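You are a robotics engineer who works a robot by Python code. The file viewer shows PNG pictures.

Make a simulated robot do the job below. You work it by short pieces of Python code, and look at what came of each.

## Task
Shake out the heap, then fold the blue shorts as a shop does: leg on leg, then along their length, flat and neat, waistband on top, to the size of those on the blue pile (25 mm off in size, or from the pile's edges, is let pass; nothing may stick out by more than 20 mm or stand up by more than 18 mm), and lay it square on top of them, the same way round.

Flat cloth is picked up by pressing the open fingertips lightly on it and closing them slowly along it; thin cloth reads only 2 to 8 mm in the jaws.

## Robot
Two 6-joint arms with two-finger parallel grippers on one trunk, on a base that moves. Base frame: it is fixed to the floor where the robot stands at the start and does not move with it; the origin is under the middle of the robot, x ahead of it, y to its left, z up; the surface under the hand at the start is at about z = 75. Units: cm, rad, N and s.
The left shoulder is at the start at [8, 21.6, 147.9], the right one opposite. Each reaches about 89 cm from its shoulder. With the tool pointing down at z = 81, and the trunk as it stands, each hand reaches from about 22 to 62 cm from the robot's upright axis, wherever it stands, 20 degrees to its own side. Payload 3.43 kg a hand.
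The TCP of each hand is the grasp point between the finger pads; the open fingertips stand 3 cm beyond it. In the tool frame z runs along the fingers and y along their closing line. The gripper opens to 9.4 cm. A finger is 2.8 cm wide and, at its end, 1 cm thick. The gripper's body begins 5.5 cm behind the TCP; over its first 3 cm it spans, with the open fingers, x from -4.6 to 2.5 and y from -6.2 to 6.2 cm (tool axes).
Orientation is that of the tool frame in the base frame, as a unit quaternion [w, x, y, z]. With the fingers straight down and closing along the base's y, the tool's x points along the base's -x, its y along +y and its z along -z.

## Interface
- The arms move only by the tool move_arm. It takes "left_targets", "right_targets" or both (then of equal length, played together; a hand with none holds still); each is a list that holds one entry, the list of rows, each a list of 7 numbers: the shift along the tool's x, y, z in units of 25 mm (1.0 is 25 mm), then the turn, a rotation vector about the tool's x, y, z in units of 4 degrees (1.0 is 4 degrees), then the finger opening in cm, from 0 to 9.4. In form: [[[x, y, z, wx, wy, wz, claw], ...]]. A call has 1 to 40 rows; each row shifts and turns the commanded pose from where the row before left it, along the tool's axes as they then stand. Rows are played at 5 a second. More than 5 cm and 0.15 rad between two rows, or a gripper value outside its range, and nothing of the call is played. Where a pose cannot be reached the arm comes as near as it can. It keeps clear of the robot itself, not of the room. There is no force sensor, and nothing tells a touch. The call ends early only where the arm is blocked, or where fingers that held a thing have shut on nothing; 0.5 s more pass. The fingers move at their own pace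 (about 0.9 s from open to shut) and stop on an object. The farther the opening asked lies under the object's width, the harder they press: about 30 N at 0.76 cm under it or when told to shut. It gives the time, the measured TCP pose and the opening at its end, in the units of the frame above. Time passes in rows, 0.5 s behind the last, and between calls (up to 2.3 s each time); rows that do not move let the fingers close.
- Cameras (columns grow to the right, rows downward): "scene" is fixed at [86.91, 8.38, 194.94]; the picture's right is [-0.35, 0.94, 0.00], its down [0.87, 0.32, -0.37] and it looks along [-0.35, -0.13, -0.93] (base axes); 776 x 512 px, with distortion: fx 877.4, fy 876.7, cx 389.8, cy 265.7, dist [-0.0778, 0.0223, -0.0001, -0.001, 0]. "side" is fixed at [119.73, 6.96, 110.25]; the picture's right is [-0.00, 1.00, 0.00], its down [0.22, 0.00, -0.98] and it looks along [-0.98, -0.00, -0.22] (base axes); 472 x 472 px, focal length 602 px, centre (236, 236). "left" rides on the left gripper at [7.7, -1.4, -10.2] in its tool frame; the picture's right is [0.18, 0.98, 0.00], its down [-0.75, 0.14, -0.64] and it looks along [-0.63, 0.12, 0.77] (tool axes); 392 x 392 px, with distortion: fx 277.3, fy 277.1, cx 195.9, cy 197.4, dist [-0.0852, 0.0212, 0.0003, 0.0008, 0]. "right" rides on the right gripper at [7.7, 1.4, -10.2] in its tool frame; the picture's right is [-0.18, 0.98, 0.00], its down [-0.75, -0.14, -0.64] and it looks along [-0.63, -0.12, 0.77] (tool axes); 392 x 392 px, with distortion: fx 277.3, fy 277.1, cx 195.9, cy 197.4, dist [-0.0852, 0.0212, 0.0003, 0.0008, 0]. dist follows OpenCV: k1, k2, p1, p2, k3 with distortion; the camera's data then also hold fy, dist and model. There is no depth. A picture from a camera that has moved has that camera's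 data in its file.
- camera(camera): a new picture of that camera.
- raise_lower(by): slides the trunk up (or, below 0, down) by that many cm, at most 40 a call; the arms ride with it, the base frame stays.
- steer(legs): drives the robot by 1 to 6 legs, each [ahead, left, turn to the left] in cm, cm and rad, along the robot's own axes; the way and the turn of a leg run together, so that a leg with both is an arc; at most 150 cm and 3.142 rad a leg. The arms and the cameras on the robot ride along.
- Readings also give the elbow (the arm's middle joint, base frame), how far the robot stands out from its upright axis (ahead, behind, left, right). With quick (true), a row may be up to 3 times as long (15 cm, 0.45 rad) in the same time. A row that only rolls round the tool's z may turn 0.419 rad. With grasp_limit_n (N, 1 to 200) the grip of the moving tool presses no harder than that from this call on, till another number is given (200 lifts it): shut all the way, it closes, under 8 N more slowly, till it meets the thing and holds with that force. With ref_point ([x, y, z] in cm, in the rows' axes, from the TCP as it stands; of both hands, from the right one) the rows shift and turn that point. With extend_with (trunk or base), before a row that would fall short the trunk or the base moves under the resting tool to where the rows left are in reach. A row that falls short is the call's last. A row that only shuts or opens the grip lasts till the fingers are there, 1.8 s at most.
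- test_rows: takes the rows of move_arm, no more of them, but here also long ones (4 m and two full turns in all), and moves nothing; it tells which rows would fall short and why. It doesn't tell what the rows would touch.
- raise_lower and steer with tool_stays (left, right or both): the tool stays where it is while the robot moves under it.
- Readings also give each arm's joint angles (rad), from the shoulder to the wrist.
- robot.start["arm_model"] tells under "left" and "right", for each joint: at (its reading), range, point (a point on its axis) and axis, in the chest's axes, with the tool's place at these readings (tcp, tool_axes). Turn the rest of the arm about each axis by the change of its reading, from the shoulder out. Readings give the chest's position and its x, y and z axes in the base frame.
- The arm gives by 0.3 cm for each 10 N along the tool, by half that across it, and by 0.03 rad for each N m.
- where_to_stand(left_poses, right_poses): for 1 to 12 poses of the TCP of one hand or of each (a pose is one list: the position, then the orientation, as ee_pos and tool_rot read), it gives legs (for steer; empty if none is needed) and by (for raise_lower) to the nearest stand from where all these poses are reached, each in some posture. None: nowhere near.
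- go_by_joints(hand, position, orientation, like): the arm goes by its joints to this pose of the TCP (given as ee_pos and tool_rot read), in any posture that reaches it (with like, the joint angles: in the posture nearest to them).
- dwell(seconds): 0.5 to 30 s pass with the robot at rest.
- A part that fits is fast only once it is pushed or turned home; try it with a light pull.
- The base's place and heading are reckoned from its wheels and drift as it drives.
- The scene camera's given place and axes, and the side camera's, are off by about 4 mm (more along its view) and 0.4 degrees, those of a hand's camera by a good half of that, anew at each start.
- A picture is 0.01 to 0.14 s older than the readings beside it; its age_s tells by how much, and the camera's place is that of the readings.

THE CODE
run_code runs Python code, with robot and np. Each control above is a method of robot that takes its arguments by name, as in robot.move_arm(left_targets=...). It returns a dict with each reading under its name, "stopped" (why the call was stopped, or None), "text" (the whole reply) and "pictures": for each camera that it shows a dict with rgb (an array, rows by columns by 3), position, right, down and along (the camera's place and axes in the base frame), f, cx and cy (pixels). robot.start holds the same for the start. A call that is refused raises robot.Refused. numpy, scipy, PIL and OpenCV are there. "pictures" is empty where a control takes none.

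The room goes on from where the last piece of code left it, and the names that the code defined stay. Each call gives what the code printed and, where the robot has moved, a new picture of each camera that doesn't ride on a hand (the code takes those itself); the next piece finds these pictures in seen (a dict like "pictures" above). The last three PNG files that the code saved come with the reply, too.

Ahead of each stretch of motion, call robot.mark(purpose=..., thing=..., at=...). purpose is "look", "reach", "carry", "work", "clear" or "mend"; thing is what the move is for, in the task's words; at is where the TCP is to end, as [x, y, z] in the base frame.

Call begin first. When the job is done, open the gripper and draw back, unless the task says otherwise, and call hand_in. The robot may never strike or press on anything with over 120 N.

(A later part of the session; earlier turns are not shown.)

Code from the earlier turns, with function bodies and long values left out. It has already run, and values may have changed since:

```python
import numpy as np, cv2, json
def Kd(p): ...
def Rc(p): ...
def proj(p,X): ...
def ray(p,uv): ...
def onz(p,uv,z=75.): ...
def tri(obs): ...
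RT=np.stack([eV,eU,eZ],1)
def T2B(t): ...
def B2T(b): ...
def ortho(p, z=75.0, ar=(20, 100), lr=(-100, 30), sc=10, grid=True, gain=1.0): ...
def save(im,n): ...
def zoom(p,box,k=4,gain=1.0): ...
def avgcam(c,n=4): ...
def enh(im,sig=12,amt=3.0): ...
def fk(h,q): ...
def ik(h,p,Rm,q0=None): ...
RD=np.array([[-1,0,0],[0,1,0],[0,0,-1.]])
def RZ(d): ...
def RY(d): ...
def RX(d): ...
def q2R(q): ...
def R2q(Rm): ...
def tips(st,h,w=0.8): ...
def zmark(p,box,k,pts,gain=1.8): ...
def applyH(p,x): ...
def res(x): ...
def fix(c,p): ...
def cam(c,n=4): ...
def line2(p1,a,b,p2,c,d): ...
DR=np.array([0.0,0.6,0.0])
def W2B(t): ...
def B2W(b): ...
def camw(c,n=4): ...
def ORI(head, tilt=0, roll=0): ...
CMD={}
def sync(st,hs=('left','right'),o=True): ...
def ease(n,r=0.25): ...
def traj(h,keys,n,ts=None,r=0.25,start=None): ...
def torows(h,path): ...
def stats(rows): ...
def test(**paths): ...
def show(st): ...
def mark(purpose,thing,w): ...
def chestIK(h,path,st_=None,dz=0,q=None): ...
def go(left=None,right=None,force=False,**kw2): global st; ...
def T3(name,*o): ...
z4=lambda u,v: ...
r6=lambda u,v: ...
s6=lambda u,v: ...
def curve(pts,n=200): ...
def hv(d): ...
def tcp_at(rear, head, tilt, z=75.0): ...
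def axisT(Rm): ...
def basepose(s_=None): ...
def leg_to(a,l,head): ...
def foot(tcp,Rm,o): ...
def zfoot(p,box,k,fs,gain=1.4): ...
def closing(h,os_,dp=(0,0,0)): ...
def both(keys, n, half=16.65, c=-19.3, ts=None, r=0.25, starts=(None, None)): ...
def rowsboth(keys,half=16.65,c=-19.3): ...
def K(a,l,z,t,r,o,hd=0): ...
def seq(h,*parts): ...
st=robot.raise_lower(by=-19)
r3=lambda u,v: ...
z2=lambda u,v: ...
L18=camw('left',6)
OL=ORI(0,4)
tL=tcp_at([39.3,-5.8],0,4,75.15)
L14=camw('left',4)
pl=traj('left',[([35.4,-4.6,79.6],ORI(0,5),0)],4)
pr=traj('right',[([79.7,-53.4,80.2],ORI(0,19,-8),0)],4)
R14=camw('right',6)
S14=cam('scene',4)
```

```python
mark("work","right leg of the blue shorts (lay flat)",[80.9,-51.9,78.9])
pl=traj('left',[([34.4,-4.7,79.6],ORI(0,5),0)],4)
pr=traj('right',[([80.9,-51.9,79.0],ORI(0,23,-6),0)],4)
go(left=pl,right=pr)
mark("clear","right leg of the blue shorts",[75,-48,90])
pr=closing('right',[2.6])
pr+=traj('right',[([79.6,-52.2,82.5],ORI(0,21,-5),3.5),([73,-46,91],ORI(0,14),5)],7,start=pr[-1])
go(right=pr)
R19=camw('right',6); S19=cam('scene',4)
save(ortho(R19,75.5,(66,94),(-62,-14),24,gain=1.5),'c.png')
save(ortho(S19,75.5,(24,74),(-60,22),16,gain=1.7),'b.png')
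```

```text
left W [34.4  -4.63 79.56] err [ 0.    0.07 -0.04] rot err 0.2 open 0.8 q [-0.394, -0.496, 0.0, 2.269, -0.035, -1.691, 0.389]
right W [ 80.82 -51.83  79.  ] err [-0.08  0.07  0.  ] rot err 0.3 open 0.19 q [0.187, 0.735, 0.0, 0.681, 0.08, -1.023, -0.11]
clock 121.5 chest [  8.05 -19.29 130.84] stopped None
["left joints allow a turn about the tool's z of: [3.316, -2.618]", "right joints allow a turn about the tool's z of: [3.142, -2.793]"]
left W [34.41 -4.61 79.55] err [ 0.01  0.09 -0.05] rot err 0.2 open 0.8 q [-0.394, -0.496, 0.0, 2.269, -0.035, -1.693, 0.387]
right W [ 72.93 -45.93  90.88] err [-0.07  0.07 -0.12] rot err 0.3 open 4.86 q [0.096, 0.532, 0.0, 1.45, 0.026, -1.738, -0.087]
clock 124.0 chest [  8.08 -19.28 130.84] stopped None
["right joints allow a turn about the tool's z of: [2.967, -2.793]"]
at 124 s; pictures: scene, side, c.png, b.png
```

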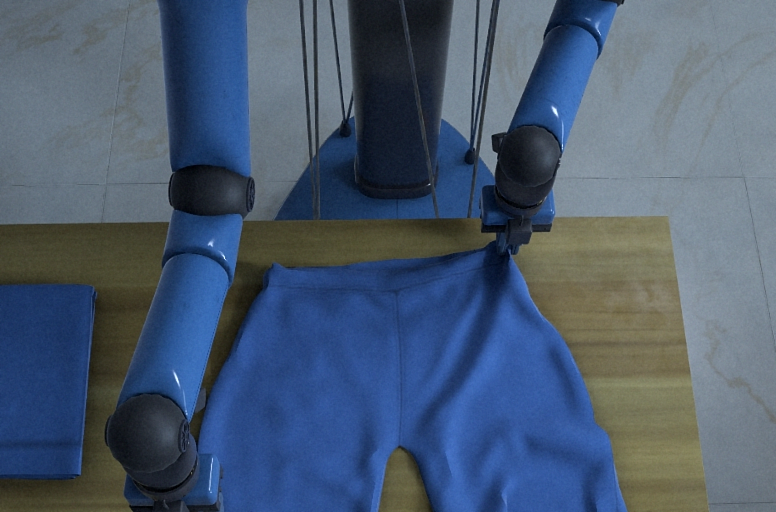

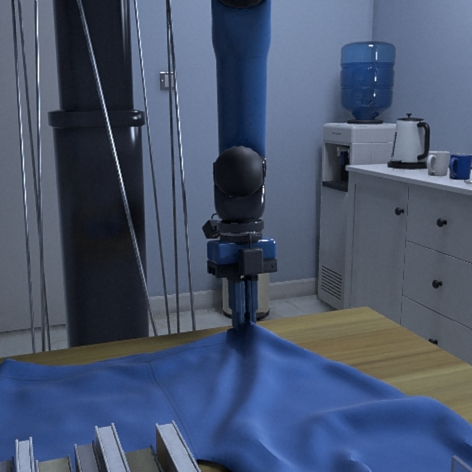

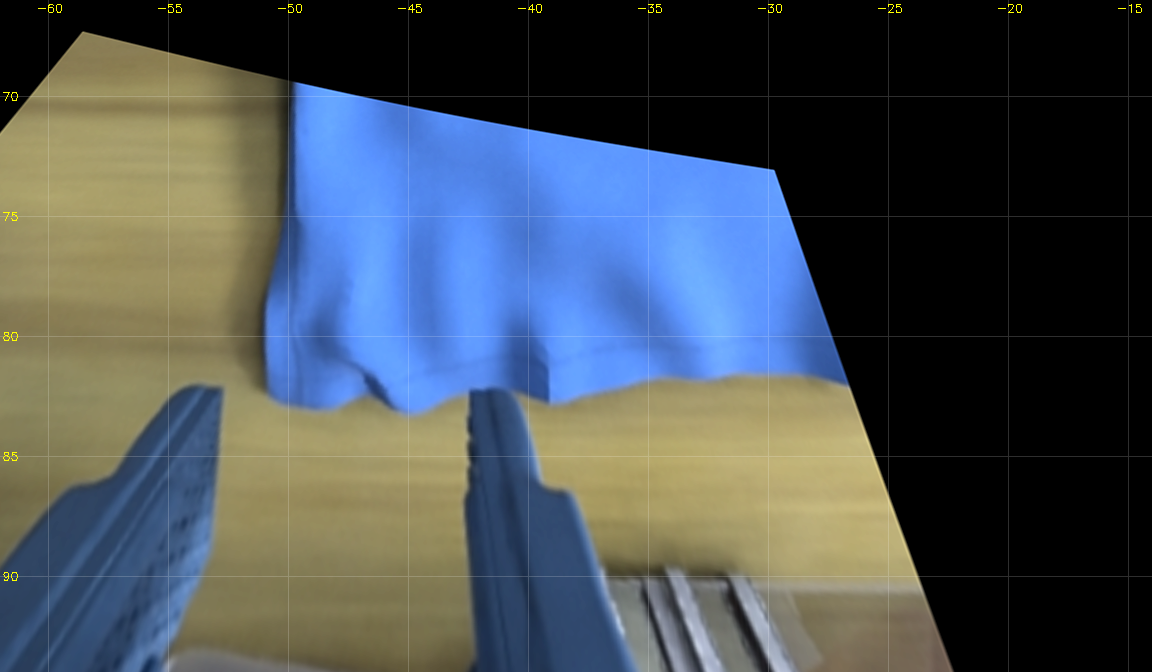

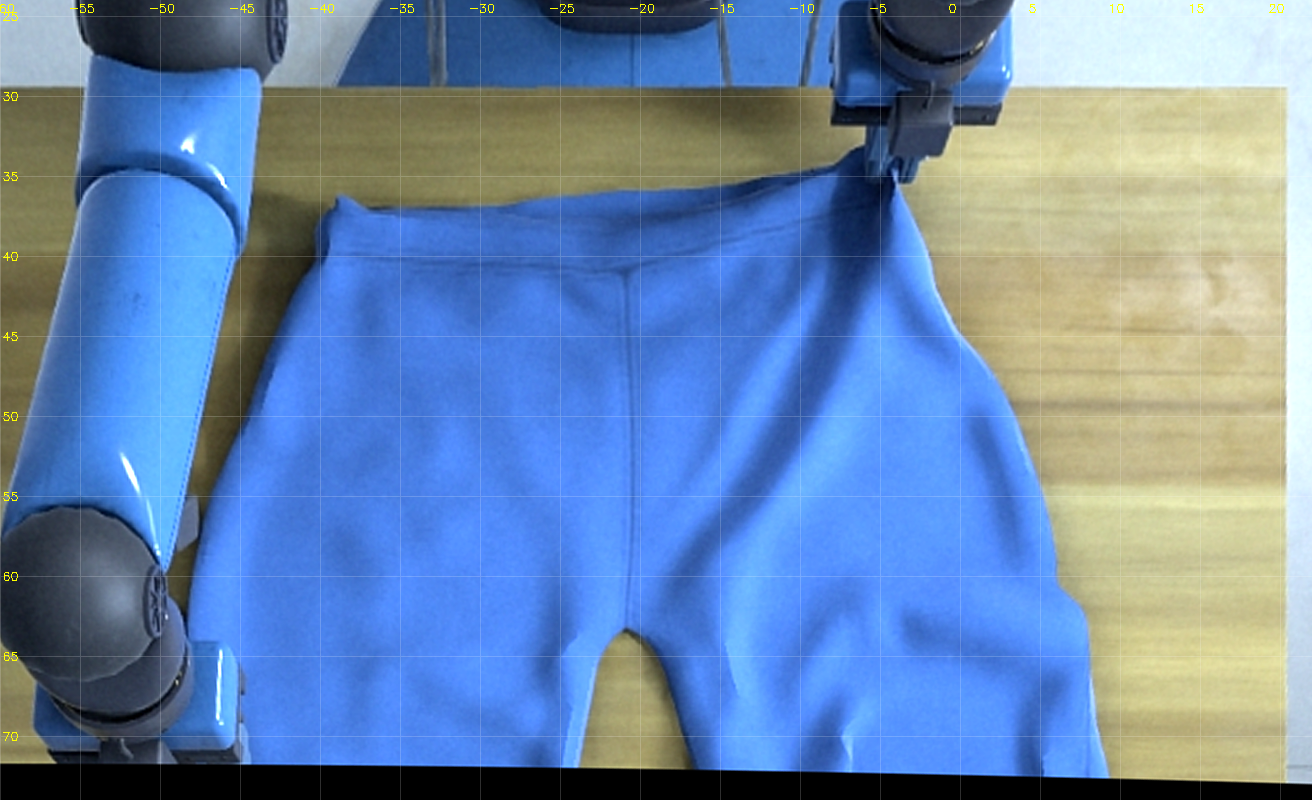

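```python
def fakest(a,l,psi,zc,s_=None):
    s_=dict(s_ or st); s_['chest position']=W2B([a,l,zc]); s_['chest axes']=(RT@RZ(psi)).T; return s_
def LEAN(fw,lf,roll=0):
    # fingers point forward by fw and to the left by lf degrees
    return RT@RX(lf)@RY(-fw)@RZ(roll)@RD
print(axisT(LEAN(0,20)))
def P_(w,Rm): return (W2B(w),Rm,0)
for stand in [(8,-14,35,130.85),(8,-14,32,128),(9,-15,35,130.85)]:
    f=fakest(*stand); print(stand)
    print(chestIK('left',[P_([34.4,-4.7,79.6],LEAN(5,0)),P_([34.4,-4.7,79.6],LEAN(5,-15)),P_([35,-7,86],LEAN(20,-25))],f))
    print(chestIK('right',[P_([79.5,9,78.3],LEAN(20,0)),P_([80,7,86],LEAN(20,0)),P_([79,-10,97],LEAN(35,10))],f))
for stand in [(8,-37,0,130.85),(8,-37,8,130.85)]:
    f=fakest(*stand); print(stand)
    print(chestIK('left',[P_([35,-7,86],LEAN(20,-25)),P_([36,-20,89],LEAN(25,0)),P_([38.3,-37,80],LEAN(5,25))],f))
    print(chestIK('right',[P_([79,-10,97],LEAN(35,10)),P_([79.5,-30,96],LEAN(30,15)),P_([79.5,-50,80],LEAN(20,25))],f))
def pose7(w,Rm): return [float(x) for x in list(W2B(w))+R2q(Rm)]
print(robot.where_to_stand(left_poses=[pose7([34.4,-4.7,79.6],LEAN(5,-15)),pose7([35,-7,86],LEAN(20,-25))],right_poses=[pose7([79.5,9,78.3],LEAN(20,0)),pose7([79,-10,97],LEAN(35,10))])['text'])
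```

```text
[ 0.    0.34 -0.94]
(8, -14, 35, 130.85)
[[-1.01 -0.06  1.92 -0.03 -1.78  0.39  0.  ]
 [-0.86 -0.11  1.95  0.23 -1.69  0.3   0.  ]
 [-0.88 -0.21  2.18  0.3  -1.5   0.4   0.  ]]
[[-0.06  0.76  0.62 -0.24 -1.12  0.75  0.  ]
 [-0.03  0.67  1.04 -0.21 -1.42  0.64  0.  ]
 [ 0.27  0.32  1.88 -0.06 -1.58  0.37  0.  ]]
(8, -14, 32, 128)
[[-0.98 -0.07  2.02 -0.04 -1.87  0.41  0.  ]
 [-0.82 -0.12  2.05  0.23 -1.77  0.34  0.  ]
 [-0.85 -0.21  2.27  0.29 -1.58  0.44  0.  ]]
[[-0.12  0.78  0.67 -0.23 -1.19  0.73  0.  ]
 [-0.08  0.72  1.04 -0.21 -1.47  0.63  0.  ]
 [ 0.2   0.39  1.89 -0.07 -1.64  0.38  0.  ]]
(9, -15, 35, 130.85)
[[-1.   -0.09  1.96 -0.03 -1.78  0.38  0.  ]
 [-0.83 -0.14  1.98  0.24 -1.69  0.28  0.  ]
 [-0.85 -0.25  2.21  0.31 -1.5   0.37  0.  ]]
[[-0.08  0.75  0.64 -0.24 -1.13  0.77  0.  ]
 [-0.05  0.66  1.05 -0.21 -1.43  0.66  0.  ]
 [ 0.24  0.31  1.91 -0.07 -1.59  0.4   0.  ]]
(8, -37, 0, 130.85)
[[ 0.94 -0.4   2.32  0.59 -1.99 -0.64  0.  ]
 [-0.38 -0.64  2.57 -0.16 -1.52  0.36  0.45]
 [-0.96  0.    1.76 -0.36 -2.01  0.82  2.19]]
[[-0.72  1.22  0.22 -0.36 -0.86  0.93  2.18]
 [-0.42  1.28  0.03 -0.   -0.83  0.49  6.39]
 [-0.    1.03  0.03  0.6  -0.81 -0.3   2.22]]
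(8, -37, 8, 130.85)
[[ 0.66 -0.36  2.29  0.59 -1.93 -0.51  0.  ]
 [-0.5  -0.52  2.53 -0.15 -1.59  0.33  0.  ]
 [-1.06  0.09  1.68 -0.37 -2.01  0.77  1.45]]
[[-0.6   1.09  0.47 -0.34 -1.02  0.9   0.  ]
 [-0.28  0.64  1.34 -0.   -1.4   0.49  0.  ]
 [ 0.16  0.54  1.01  0.44 -1.21 -0.02  0.  ]]
legs: [[0.0, 7.5, 0.0], [0.0, 0.0, 0.524]]
by: -10.0
at 124 s; pictures: scene, side
```

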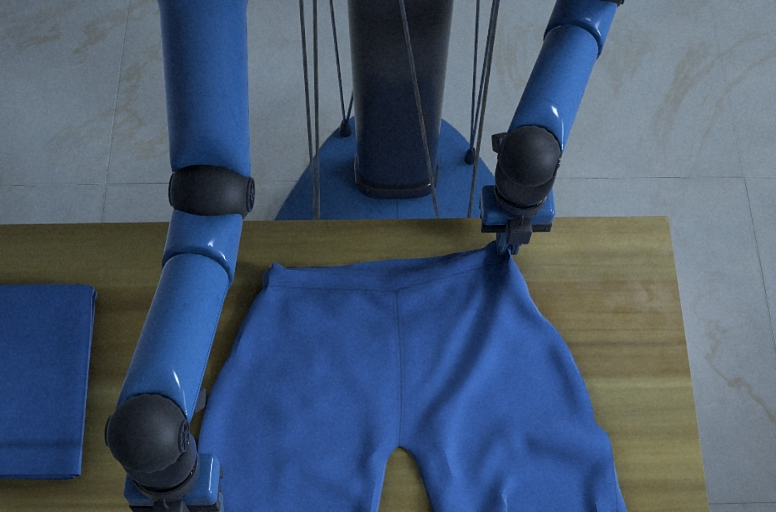

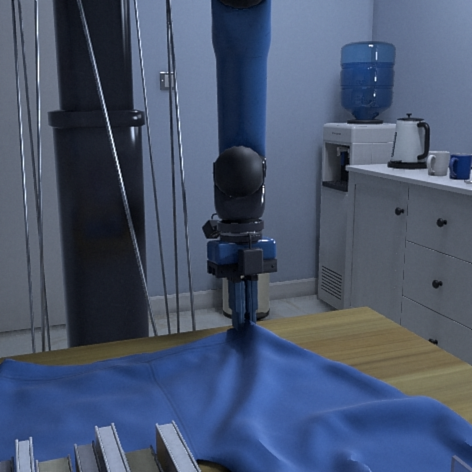

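```python
def tcp_tip(tip,Rm): return np.array(tip,float)-3*axisT(Rm)
def tipnow(h): return B2W(CMD[h][0]+3*CMD[h][1][:,2])
def steer_to(a,l,psi,stays=None):
    global st
    kw={'tool_stays':stays} if stays else {}
    st=robot.steer(legs=[leg_to(a,l,psi)],**kw)
    sync(st,[h for h in('left','right') if not(stays in(h,'both'))],o=False)
    show(st); print(np.array(basepose()),[l for l in st['text'].split('\n') if 'short' in l or 'bump' in l])
mark("reach","outer hem corner of the left leg",[76,2,91])
tp=tipnow('left'); OL=LEAN(5,-13)
go(left=traj('left',[(tcp_tip(tp+[0,0,0.2],OL),OL,0)],3))
steer_to(8,-14,35,'left')
R20=camw('right',6); S20=cam('scene',4); D20=cam('side',3)
save(zoom(R20,(0,0,392,260),3,1.3),'a.png')
save(ortho(R20,75.5,(66,94),(-24,24),24,gain=1.4),'c.png')
```

```text
left W [34.4  -3.93 79.66] err [ 0.    0.1  -0.06] rot err 0.2 open 0.3 q [-0.094, -0.534, 0.0, 2.278, 0.218, -1.634, 0.127]
right W [ 72.97 -45.94  90.88] err [-0.03  0.06 -0.12] rot err 0.3 open 4.86 q [0.096, 0.534, 0.0, 1.447, 0.028, -1.738, -0.087]
clock 125.1 chest [  8.09 -19.29 130.84] stopped None
["left joints allow a turn about the tool's z of: [3.142, -2.793]"]
left W [34.47 -3.81 79.68] err [ 0.07  0.22 -0.04] rot err 0.3 open 0.3 q [-0.857, -0.105, 0.0, 1.955, 0.197, -1.709, 0.295]
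right W [76.43  1.79 90.86] err [0. 0. 0.] rot err 0.0 open 4.86 q [0.096, 0.534, 0.0, 1.447, 0.026, -1.738, -0.087]
clock 130.4 chest [  8.09 -13.9  130.84] stopped None
[  8.09 -13.9   35.18] []
at 130 s; pictures: scene, side, a.png, c.png
```

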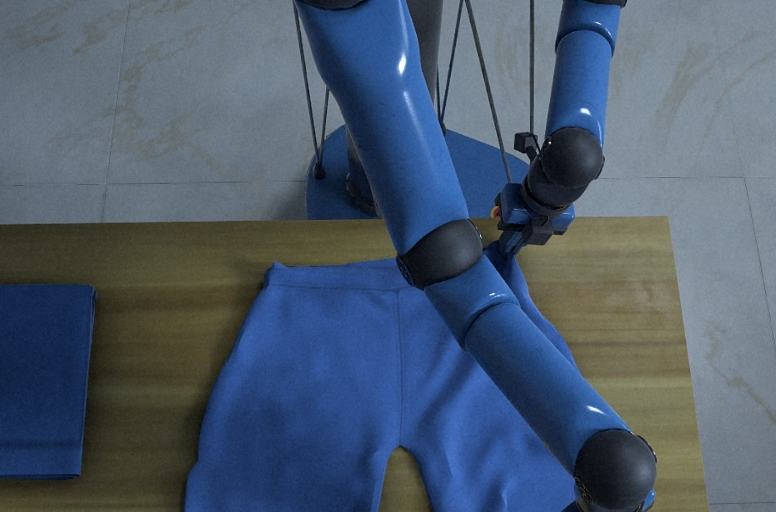

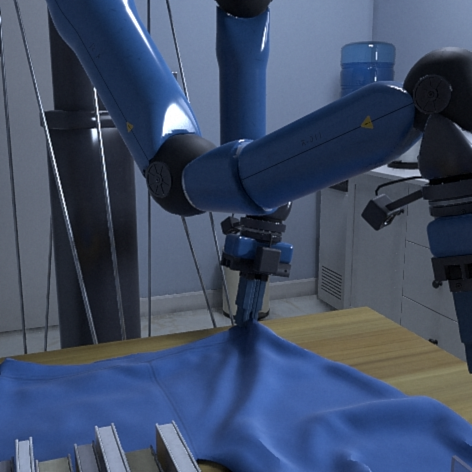

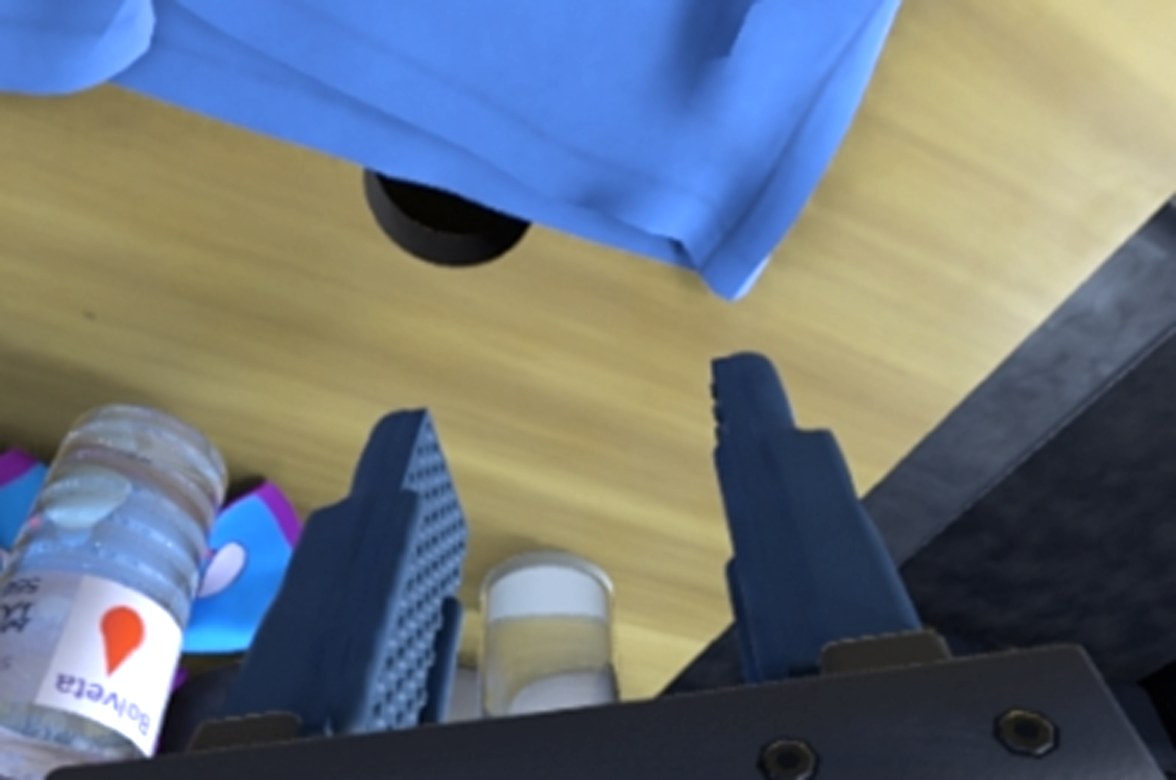

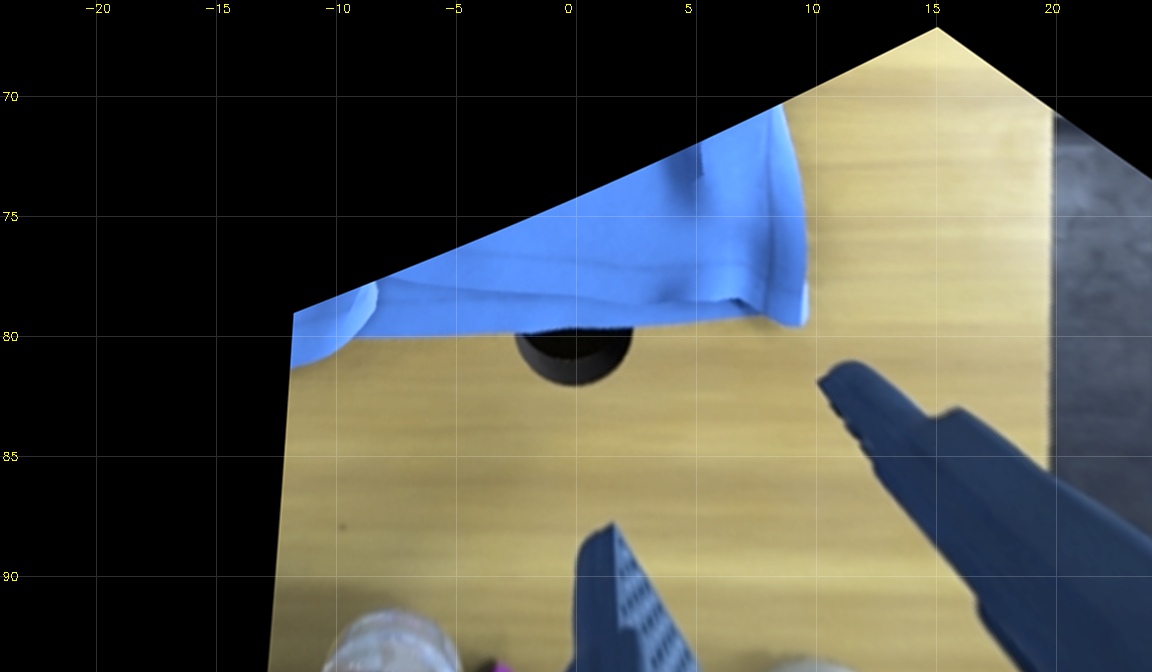

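```python
L20=camw('left',4)
OR_=ORI(0,18,4); tR=tcp_at([75.8,8.1],0,18,75.1)
pr=traj('right',[(tR-5*axisT(OR_),ORI(5,18,4),3.8),(tR,OR_,3.8)],10)
test(right=pr); print(chestIK('right',pr)[-1])
save(np.hstack([zoom(L20,(100,50,300,200),4,1.6),zfoot(R20,(130,0,330,150),4,foot(tR,OR_,3.8),1.2)]),'a.png')
```

```text
right_targets 10 (np.float64(2.03), np.float64(0.078))
every row is in reach
[-0.07  0.61  0.91 -0.21 -1.28  0.65  0.  ]
at 130 s; pictures: scene, side, a.png
```

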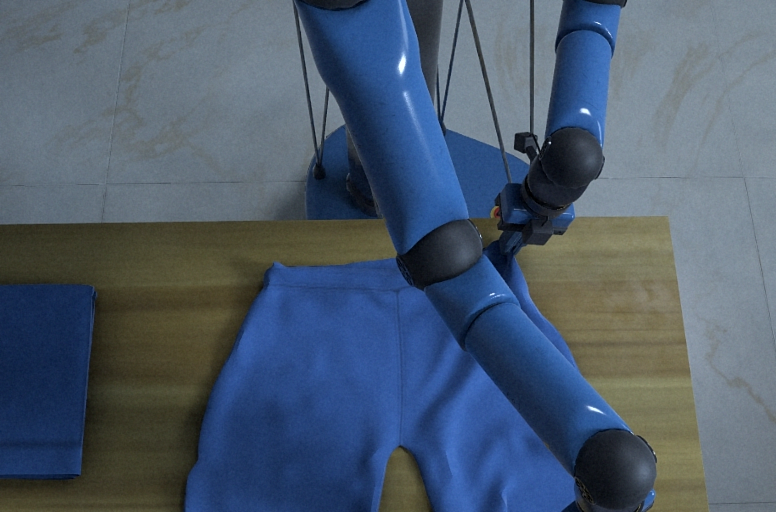

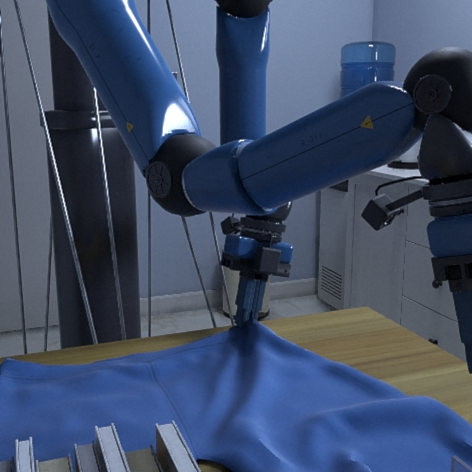

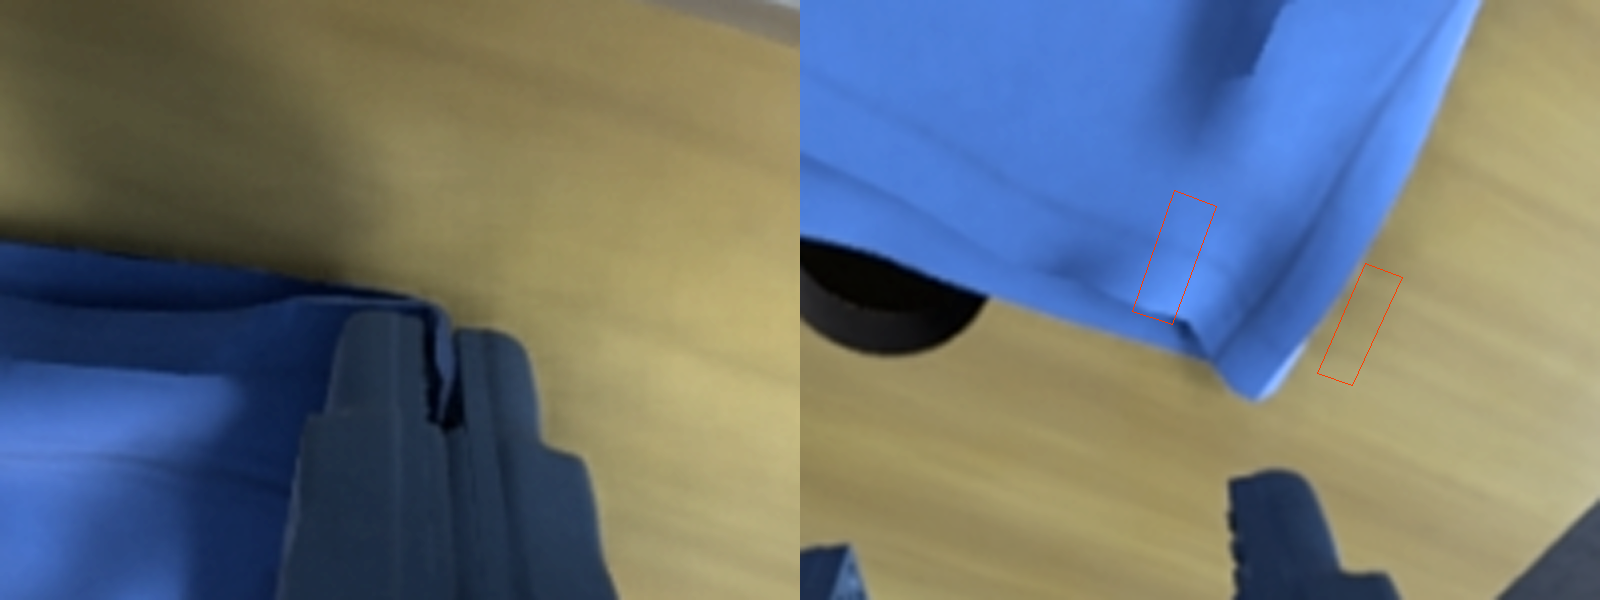

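```python
mark("reach","outer hem corner of the left leg",tR)
go(right=pr)
go(right=closing('right',[3.1,2.4,1.7,0],(0,0,0.0)))
R21=camw('right',4)
save(zoom(R21,(60,0,330,230),3,1.3),'a.png')
print(tipnow('left'),tipnow('right'))
```

```text
left W [34.43 -3.85 79.72] err [ 0.03  0.17 -0.  ] rot err 0.3 open 0.3 q [-0.855, -0.105, 0.0, 1.955, 0.197, -1.709, 0.295]
right W [76.02  8.02 78.49] err [-0.09 -0.08  0.14] rot err 0.3 open 3.76 q [-0.072, 0.607, 0.0, 0.916, -0.201, -1.283, 0.648]
clock 132.8 chest [  8.   -14.   130.85] stopped None
["right joints allow a turn about the tool's z of: [2.269, -3.665]"]
left W [34.45 -3.87 79.69] err [ 0.05  0.16 -0.03] rot err 0.3 open 0.3 q [-0.857, -0.105, 0.0, 1.955, 0.197, -1.707, 0.295]
right W [76.04  8.05 78.51] err [-0.07 -0.05  0.16] rot err 0.2 open 0.38 q [-0.073, 0.609, 0.0, 0.913, -0.206, -1.283, 0.651]
clock 138.9 chest [  8.01 -13.99 130.84] stopped None
["right joints allow a turn about the tool's z of: [2.269, -3.665]"]
[34.66 -4.7  76.81] [77.04  8.1  75.5 ]
at 139 s; pictures: scene, side, a.png
```

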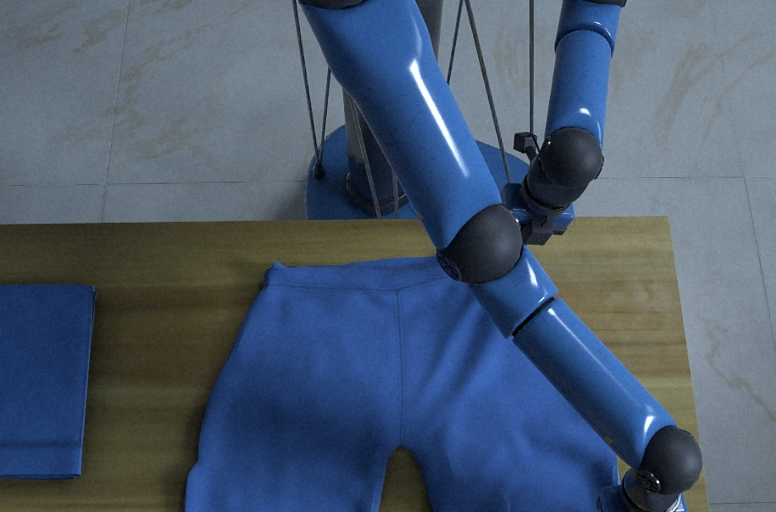

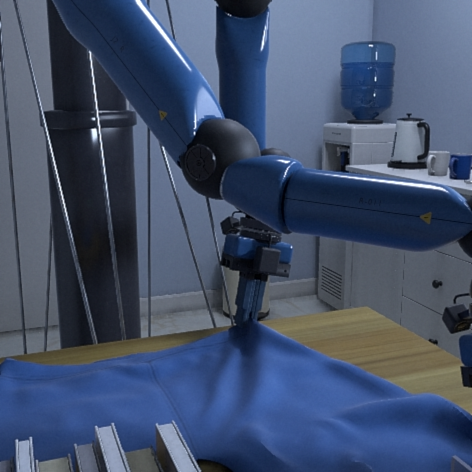

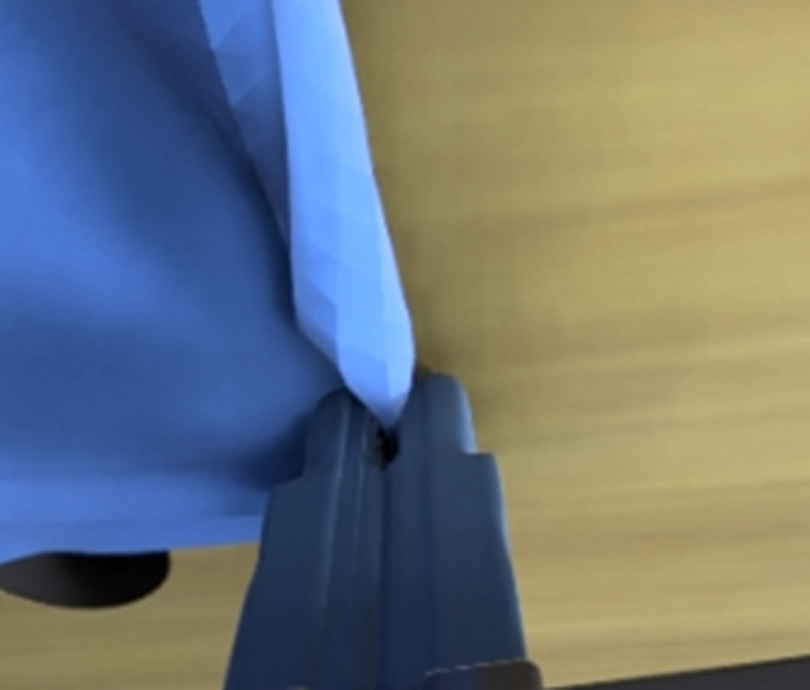

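```python
def tiptraj(h,keys,n,ts=None,r=0.25,start=None):
    s0=start or CMD[h]
    s1=(s0[0]+3*s0[1][:,2],s0[1],s0[2])
    p=traj(h,keys,n,ts,r,s1)
    return [(q-3*Rm[:,2],Rm,o) for q,Rm,o in p]
def gap(pl,pr): return np.array([np.linalg.norm(a[0]+3*a[1][:,2]-b[0]-3*b[1][:,2]) for a,b in zip(pl,pr)])
pl1=tiptraj('left',[([35.2,-5.2,80.5],LEAN(10,-20),0),([36.2,-8.3,85.3],LEAN(28,-22),0)],11,ts=[0.42,1])
pr1=tiptraj('right',[([77.7,4.2,86.5],LEAN(24,0),0),([78.7,-10,97],LEAN(36,15),0)],11,ts=[0.42,1])
print(gap(pl1,pr1)); test(left=pl1,right=pr1)
print(chestIK('left',pl1)[[5,10]]); print(chestIK('right',pr1)[[5,10]])
pl2=tiptraj('left',[([37.3,-20,90],LEAN(40,0),0),([38.1,-31.5,85.5],LEAN(25,12),0),([38.4,-37.3,78.3],LEAN(8,20),0)],18,ts=[0.3,0.65,1],start=pl1[-1])
pr2=tiptraj('right',[([79.7,-22,101.3],LEAN(40,18),0),([80.4,-39.5,93.5],LEAN(30,25),0),([80.7,-48.3,78.3],LEAN(18,30),0)],18,ts=[0.3,0.65,1],start=pr1[-1])
print(gap(pl2,pr2),stats(torows('right',pr1+pr2)))
for stand in [(8,-51,35,130.85),(6,-49,28,130.85)]:
    f=fakest(*stand); print(stand)
    print(chestIK('left',pl1[-1:]+pl2,f)[::3]); print(chestIK('right',pr1[-1:]+pr2,f)[::3])
```

```text
[44.24 44.16 44.07 43.98 43.93 43.87 43.83 43.84 43.92 44.03 44.11]
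left_targets 11 (np.float64(1.08), np.float64(0.061))
right_targets 11 (np.float64(3.57), np.float64(0.065))
every row is in reach
[[-0.82 -0.18  2.13  0.28 -1.62  0.32  0.  ]
 [-0.98 -0.26  2.26  0.15 -1.4   0.48  0.  ]]
[[ 0.01  0.44  1.58 -0.21 -1.6   0.57  0.  ]
 [ 0.3   0.28  2.02  0.02 -1.62  0.4   0.  ]]
[44.11 44.1  44.07 44.01 43.95 43.93 43.91 43.86 43.82 43.8  43.79 43.75 43.7  43.66 43.65 43.66 43.68 43.71] (np.float64(4.23), np.float64(0.065))
(8, -51, 35, 130.85)
[[ 0.28  0.06  1.93  0.64 -1.87 -0.55  0.  ]
 [ 0.16 -0.07  2.16  0.57 -1.78 -0.5   0.  ]
 [-0.19 -0.3   2.4   0.27 -1.46 -0.36  0.  ]
 [-0.65 -0.26  2.37 -0.13 -1.56 -0.02  0.  ]
 [-0.93 -0.14  2.19 -0.33 -1.72  0.17  0.  ]
 [-1.04 -0.02  1.95 -0.39 -1.83  0.28  0.  ]
 [-1.07  0.05  1.81 -0.39 -1.86  0.33  0.  ]]
[[-0.3   0.89  0.94 -0.36 -1.26  1.01  0.  ]
 [-0.26  0.79  1.19 -0.34 -1.37  0.93  0.  ]
 [-0.16  0.63  1.54 -0.28 -1.46  0.81  0.  ]
 [ 0.07  0.45  1.76 -0.03 -1.52  0.65  0.  ]
 [ 0.3   0.33  1.76  0.22 -1.47  0.48  0.  ]
 [ 0.45  0.3   1.56  0.4  -1.39  0.27  0.  ]
 [ 0.51  0.32  1.37  0.48 -1.31  0.15  0.  ]]
(6, -49, 28, 130.85)
[[ 0.37 -0.    2.01  0.64 -1.87 -0.53  0.  ]
 [ 0.24 -0.13  2.22  0.55 -1.76 -0.46  0.  ]
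 [-0.16 -0.35  2.44  0.21 -1.42 -0.28  0.  ]
 [-0.64 -0.28  2.38 -0.18 -1.57  0.07  0.  ]
 [-0.9  -0.13  2.18 -0.36 -1.75  0.25  0.  ]
 [-1.   -0.    1.94 -0.39 -1.86  0.35  0.  ]
 [-1.02  0.06  1.79 -0.39 -1.88  0.39  0.  ]]
[[-0.38  1.01  0.69 -0.36 -1.13  1.01  0.  ]
 [-0.34  0.88  1.02 -0.32 -1.27  0.92  0.  ]
 [-0.24  0.7   1.4  -0.26 -1.39  0.8   0.  ]
 [-0.02  0.53  1.62 -0.   -1.46  0.62  0.  ]
 [ 0.2   0.42  1.61  0.24 -1.43  0.45  0.  ]
 [ 0.34  0.4   1.4   0.41 -1.34  0.24  0.  ]
 [ 0.39  0.43  1.19  0.48 -1.26  0.12  0.  ]]
at 139 s; pictures: scene, side
```

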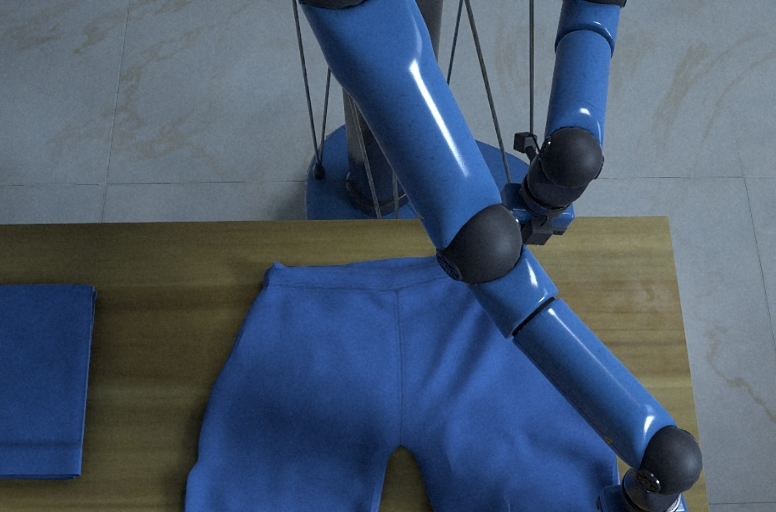

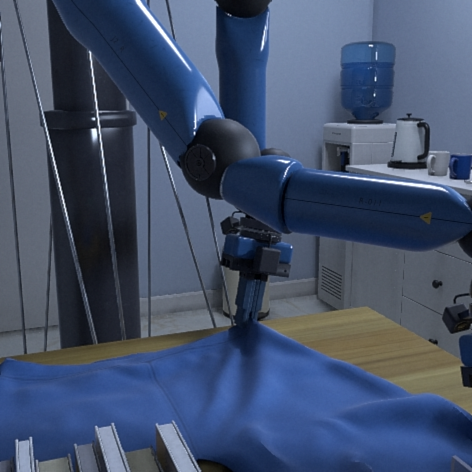

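```python
mark("work","blue shorts (fold leg on leg)",[80,-49.5,81])
pl1=tiptraj('left',[([35.2,-5.2,80.5],LEAN(10,-21),0),([36.2,-8.0,85.1],LEAN(24,-28),0)],11,ts=[0.42,1])
pr1=tiptraj('right',[([77.7,4.0,86.5],LEAN(25,2),0),([78.7,-11,96.7],LEAN(38,20),0)],11,ts=[0.42,1])
f=fakest(6.5,-52,29,130.85); print(chestIK('left',pl1[-1:],f),chestIK('right',pr1[-1:],f))
go(left=pl1,right=pr1)
steer_to(6.5,-52,29,'both')
R22=camw('right',3); L22=camw('left',3); S22=cam('scene',4); D22=cam('side',4)
save(np.hstack([zoom(R22,(0,0,392,260),2,1.6),zoom(L22,(0,0,392,260),2,1.6)]),'c.png')
```

```text
[[ 0.42  0.13  1.83  0.69 -1.98 -0.54  0.  ]] [[-0.38  0.97  0.74 -0.36 -1.06  1.08  0.  ]]
left W [35.07 -6.64 87.5 ] err [ 0.09  0.08 -0.02] rot err 0.1 open 0.3 q [-0.857, -0.248, 0.0, 2.229, 0.326, -1.433, 0.396]
right W [ 76.83 -11.84  98.95] err [-0.02 -0.03  0.03] rot err 0.4 open 0.3 q [0.358, 0.232, 0.0, 2.046, 0.101, -1.552, 0.415]
clock 141.6 chest [  8.07 -13.99 130.84] stopped None
["left joints allow a turn about the tool's z of: [3.316, -2.618]", "right joints allow a turn about the tool's z of: [2.443, -3.316]"]
left W [35.01 -6.99 87.46] err [ 0.03 -0.28 -0.06] rot err 0.5 open 0.3 q [0.417, 0.134, 0.0, 1.826, 0.681, -1.976, -0.548]
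right W [ 76.74 -12.44  98.94] err [-0.11 -0.63  0.02] rot err 0.3 open 0.3 q [-0.382, 0.962, 0.0, 0.754, -0.36, -1.065, 1.08]
clock 149.9 chest [  6.3  -52.3  130.84] stopped None
[  6.3  -52.3   28.82] []
at 150 s; pictures: scene, side, c.png
```

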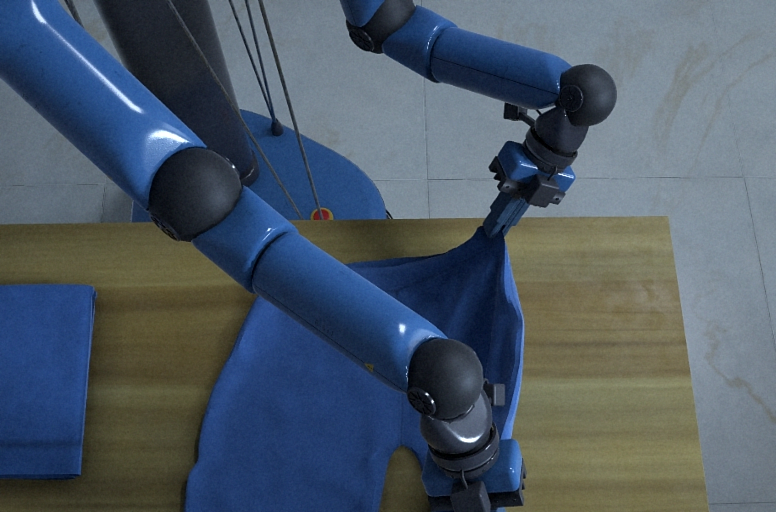

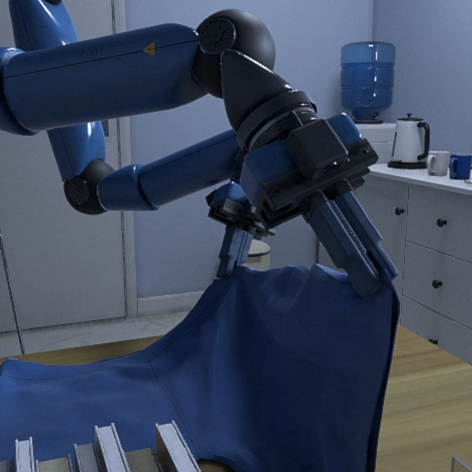

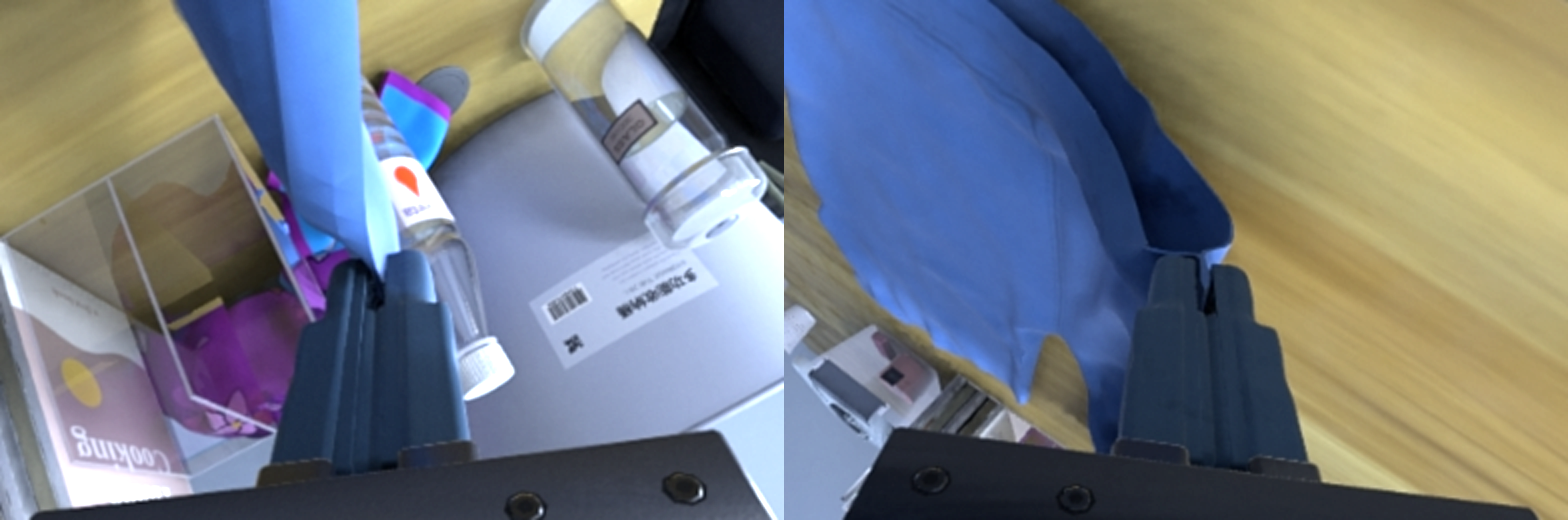

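```python
def tipsw(h,w=1.3): return tips(st,h,w)+T2B(DR)
save(np.vstack([np.hstack([zmark(S22,(460,190,540,260),8,tipsw('left'),2.4),zmark(D22,(190,230,270,300),8,tipsw('left'),2.6)]),np.hstack([zmark(D22,(330,240,410,310),8,tipsw('right'),2.6),np.zeros((560,640,3),np.uint8)])]),'a.png')
save(ortho(R22,75,(74,100),(-32,12),24,gain=1.3),'b.png')
```

```text
at 150 s; pictures: a.png, b.png
```

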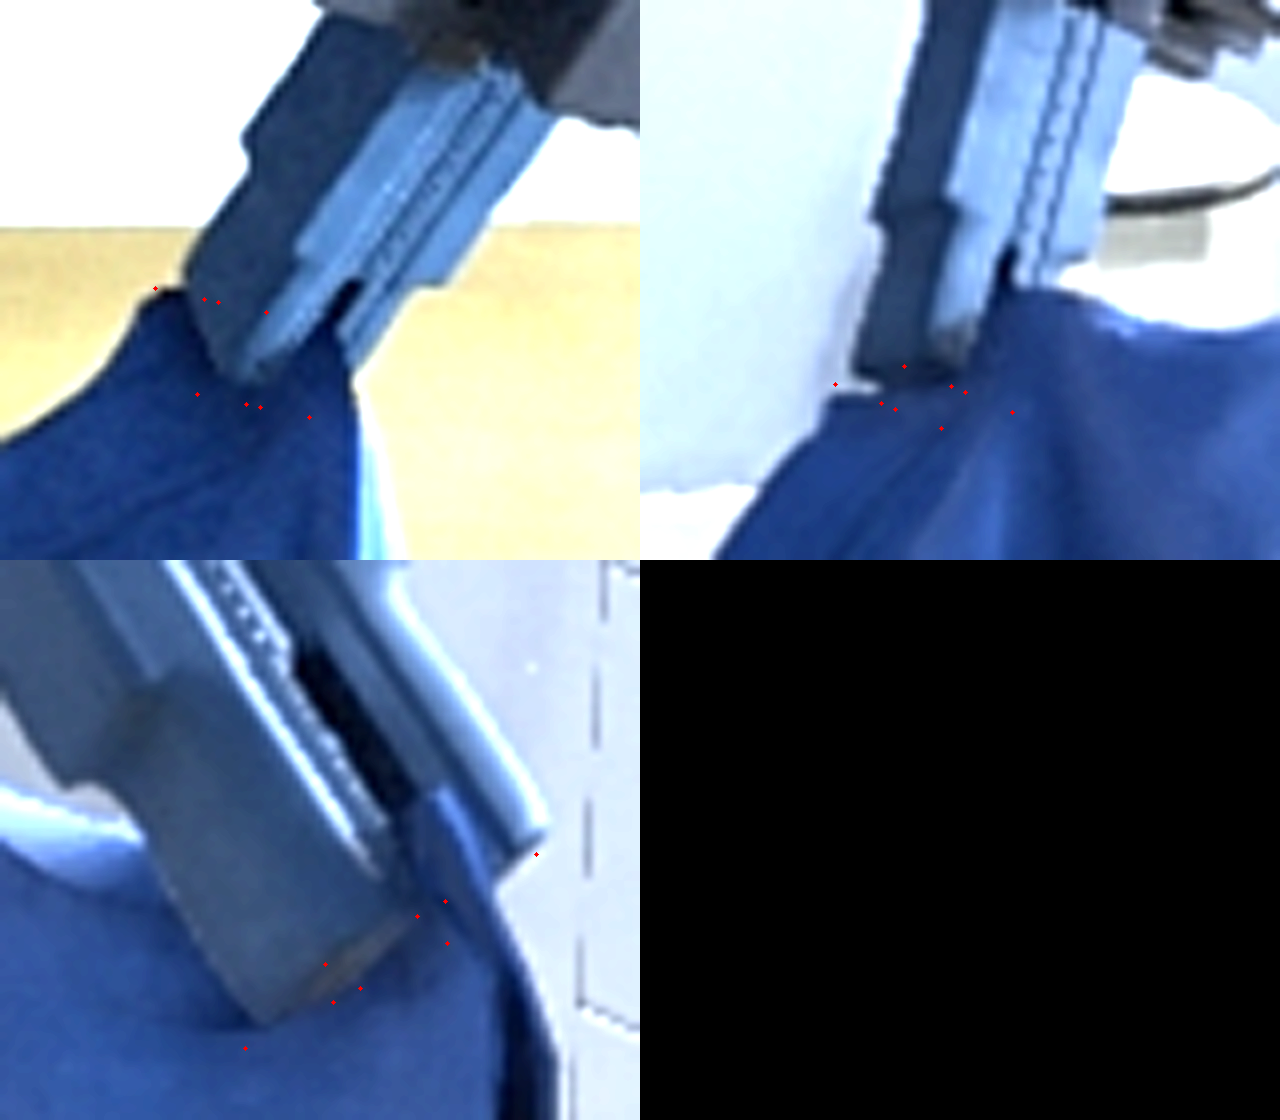

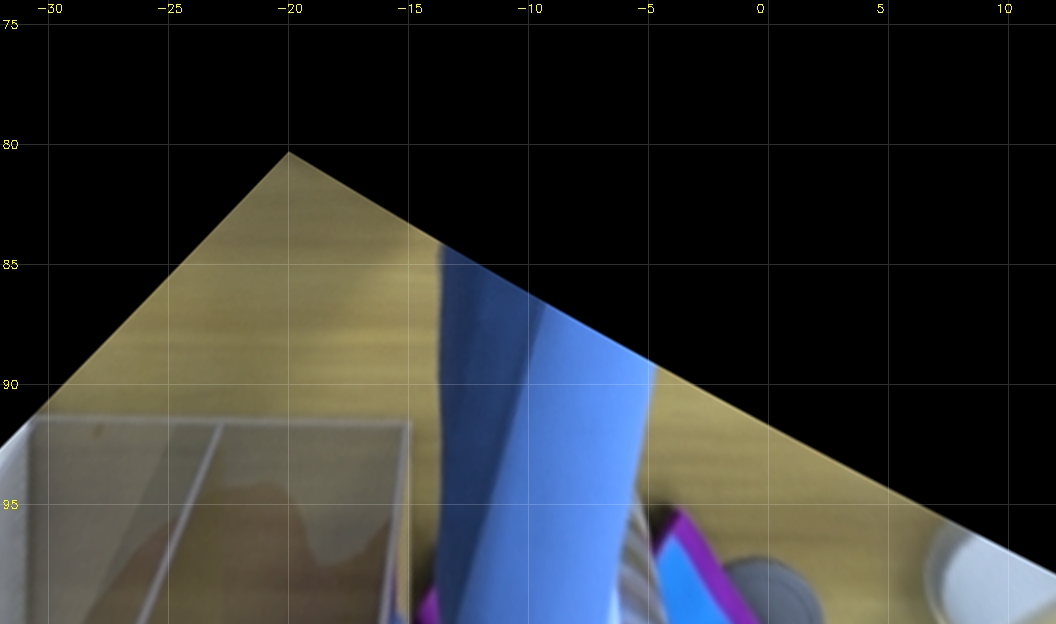

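```python
DR=np.array([-0.45,1.2,0.0])
print(tipnow('left'),tipnow('right'))
pl2=tiptraj('left',[([37.2,-20,90],LEAN(38,0),0),([38.1,-31.5,85.3],LEAN(25,12),0),([38.4,-37.2,78.2],LEAN(8,20),0)],19,ts=[0.3,0.65,1])
pr2=tiptraj('right',[([79.6,-22,101.5],LEAN(40,18),0),([80.3,-39.3,93.5],LEAN(30,25),0),([80.6,-48.0,78.5],LEAN(18,30),0)],19,ts=[0.3,0.65,1])
print(gap(pl2,pr2),stats(torows('left',pl2)))
go(left=pl2,right=pr2)
R23=camw('right',4); L23=camw('left',4); S23=cam('scene',4); D23=cam('side',4)
save(np.hstack([zoom(R23,(0,0,392,260),2,1.6),zoom(L23,(0,0,392,260),2,1.6)]),'c.png')
save(ortho(S23,76,(24,74),(-66,0),18,gain=1.7),'b.png')
```

```text
[35.75 -7.4  85.1 ] [ 78.25 -10.4   96.7 ]
[44.15 44.14 44.12 44.08 44.03 43.99 43.96 43.89 43.81 43.75 43.72 43.68 43.63 43.57 43.52 43.51 43.52 43.54 43.56] (np.float64(2.96), np.float64(0.118))
left W [ 37.89 -38.43  80.7 ] err [-0.09 -0.22 -0.29] rot err 0.4 open 0.3 q [-0.974, 0.033, 0.0, 1.812, -0.396, -1.854, 0.333]
right W [ 79.38 -50.07  80.9 ] err [-0.3  -0.65 -0.07] rot err 0.3 open 0.3 q [0.363, 0.421, 0.0, 1.22, 0.464, -1.246, 0.166]
clock 154.4 chest [  5.9  -51.7  130.84] stopped None
["left joints allow a turn about the tool's z of: [3.316, -2.618]", "right joints allow a turn about the tool's z of: [2.793, -3.142]"]
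at 155 s; pictures: scene, side, c.png, b.png
```

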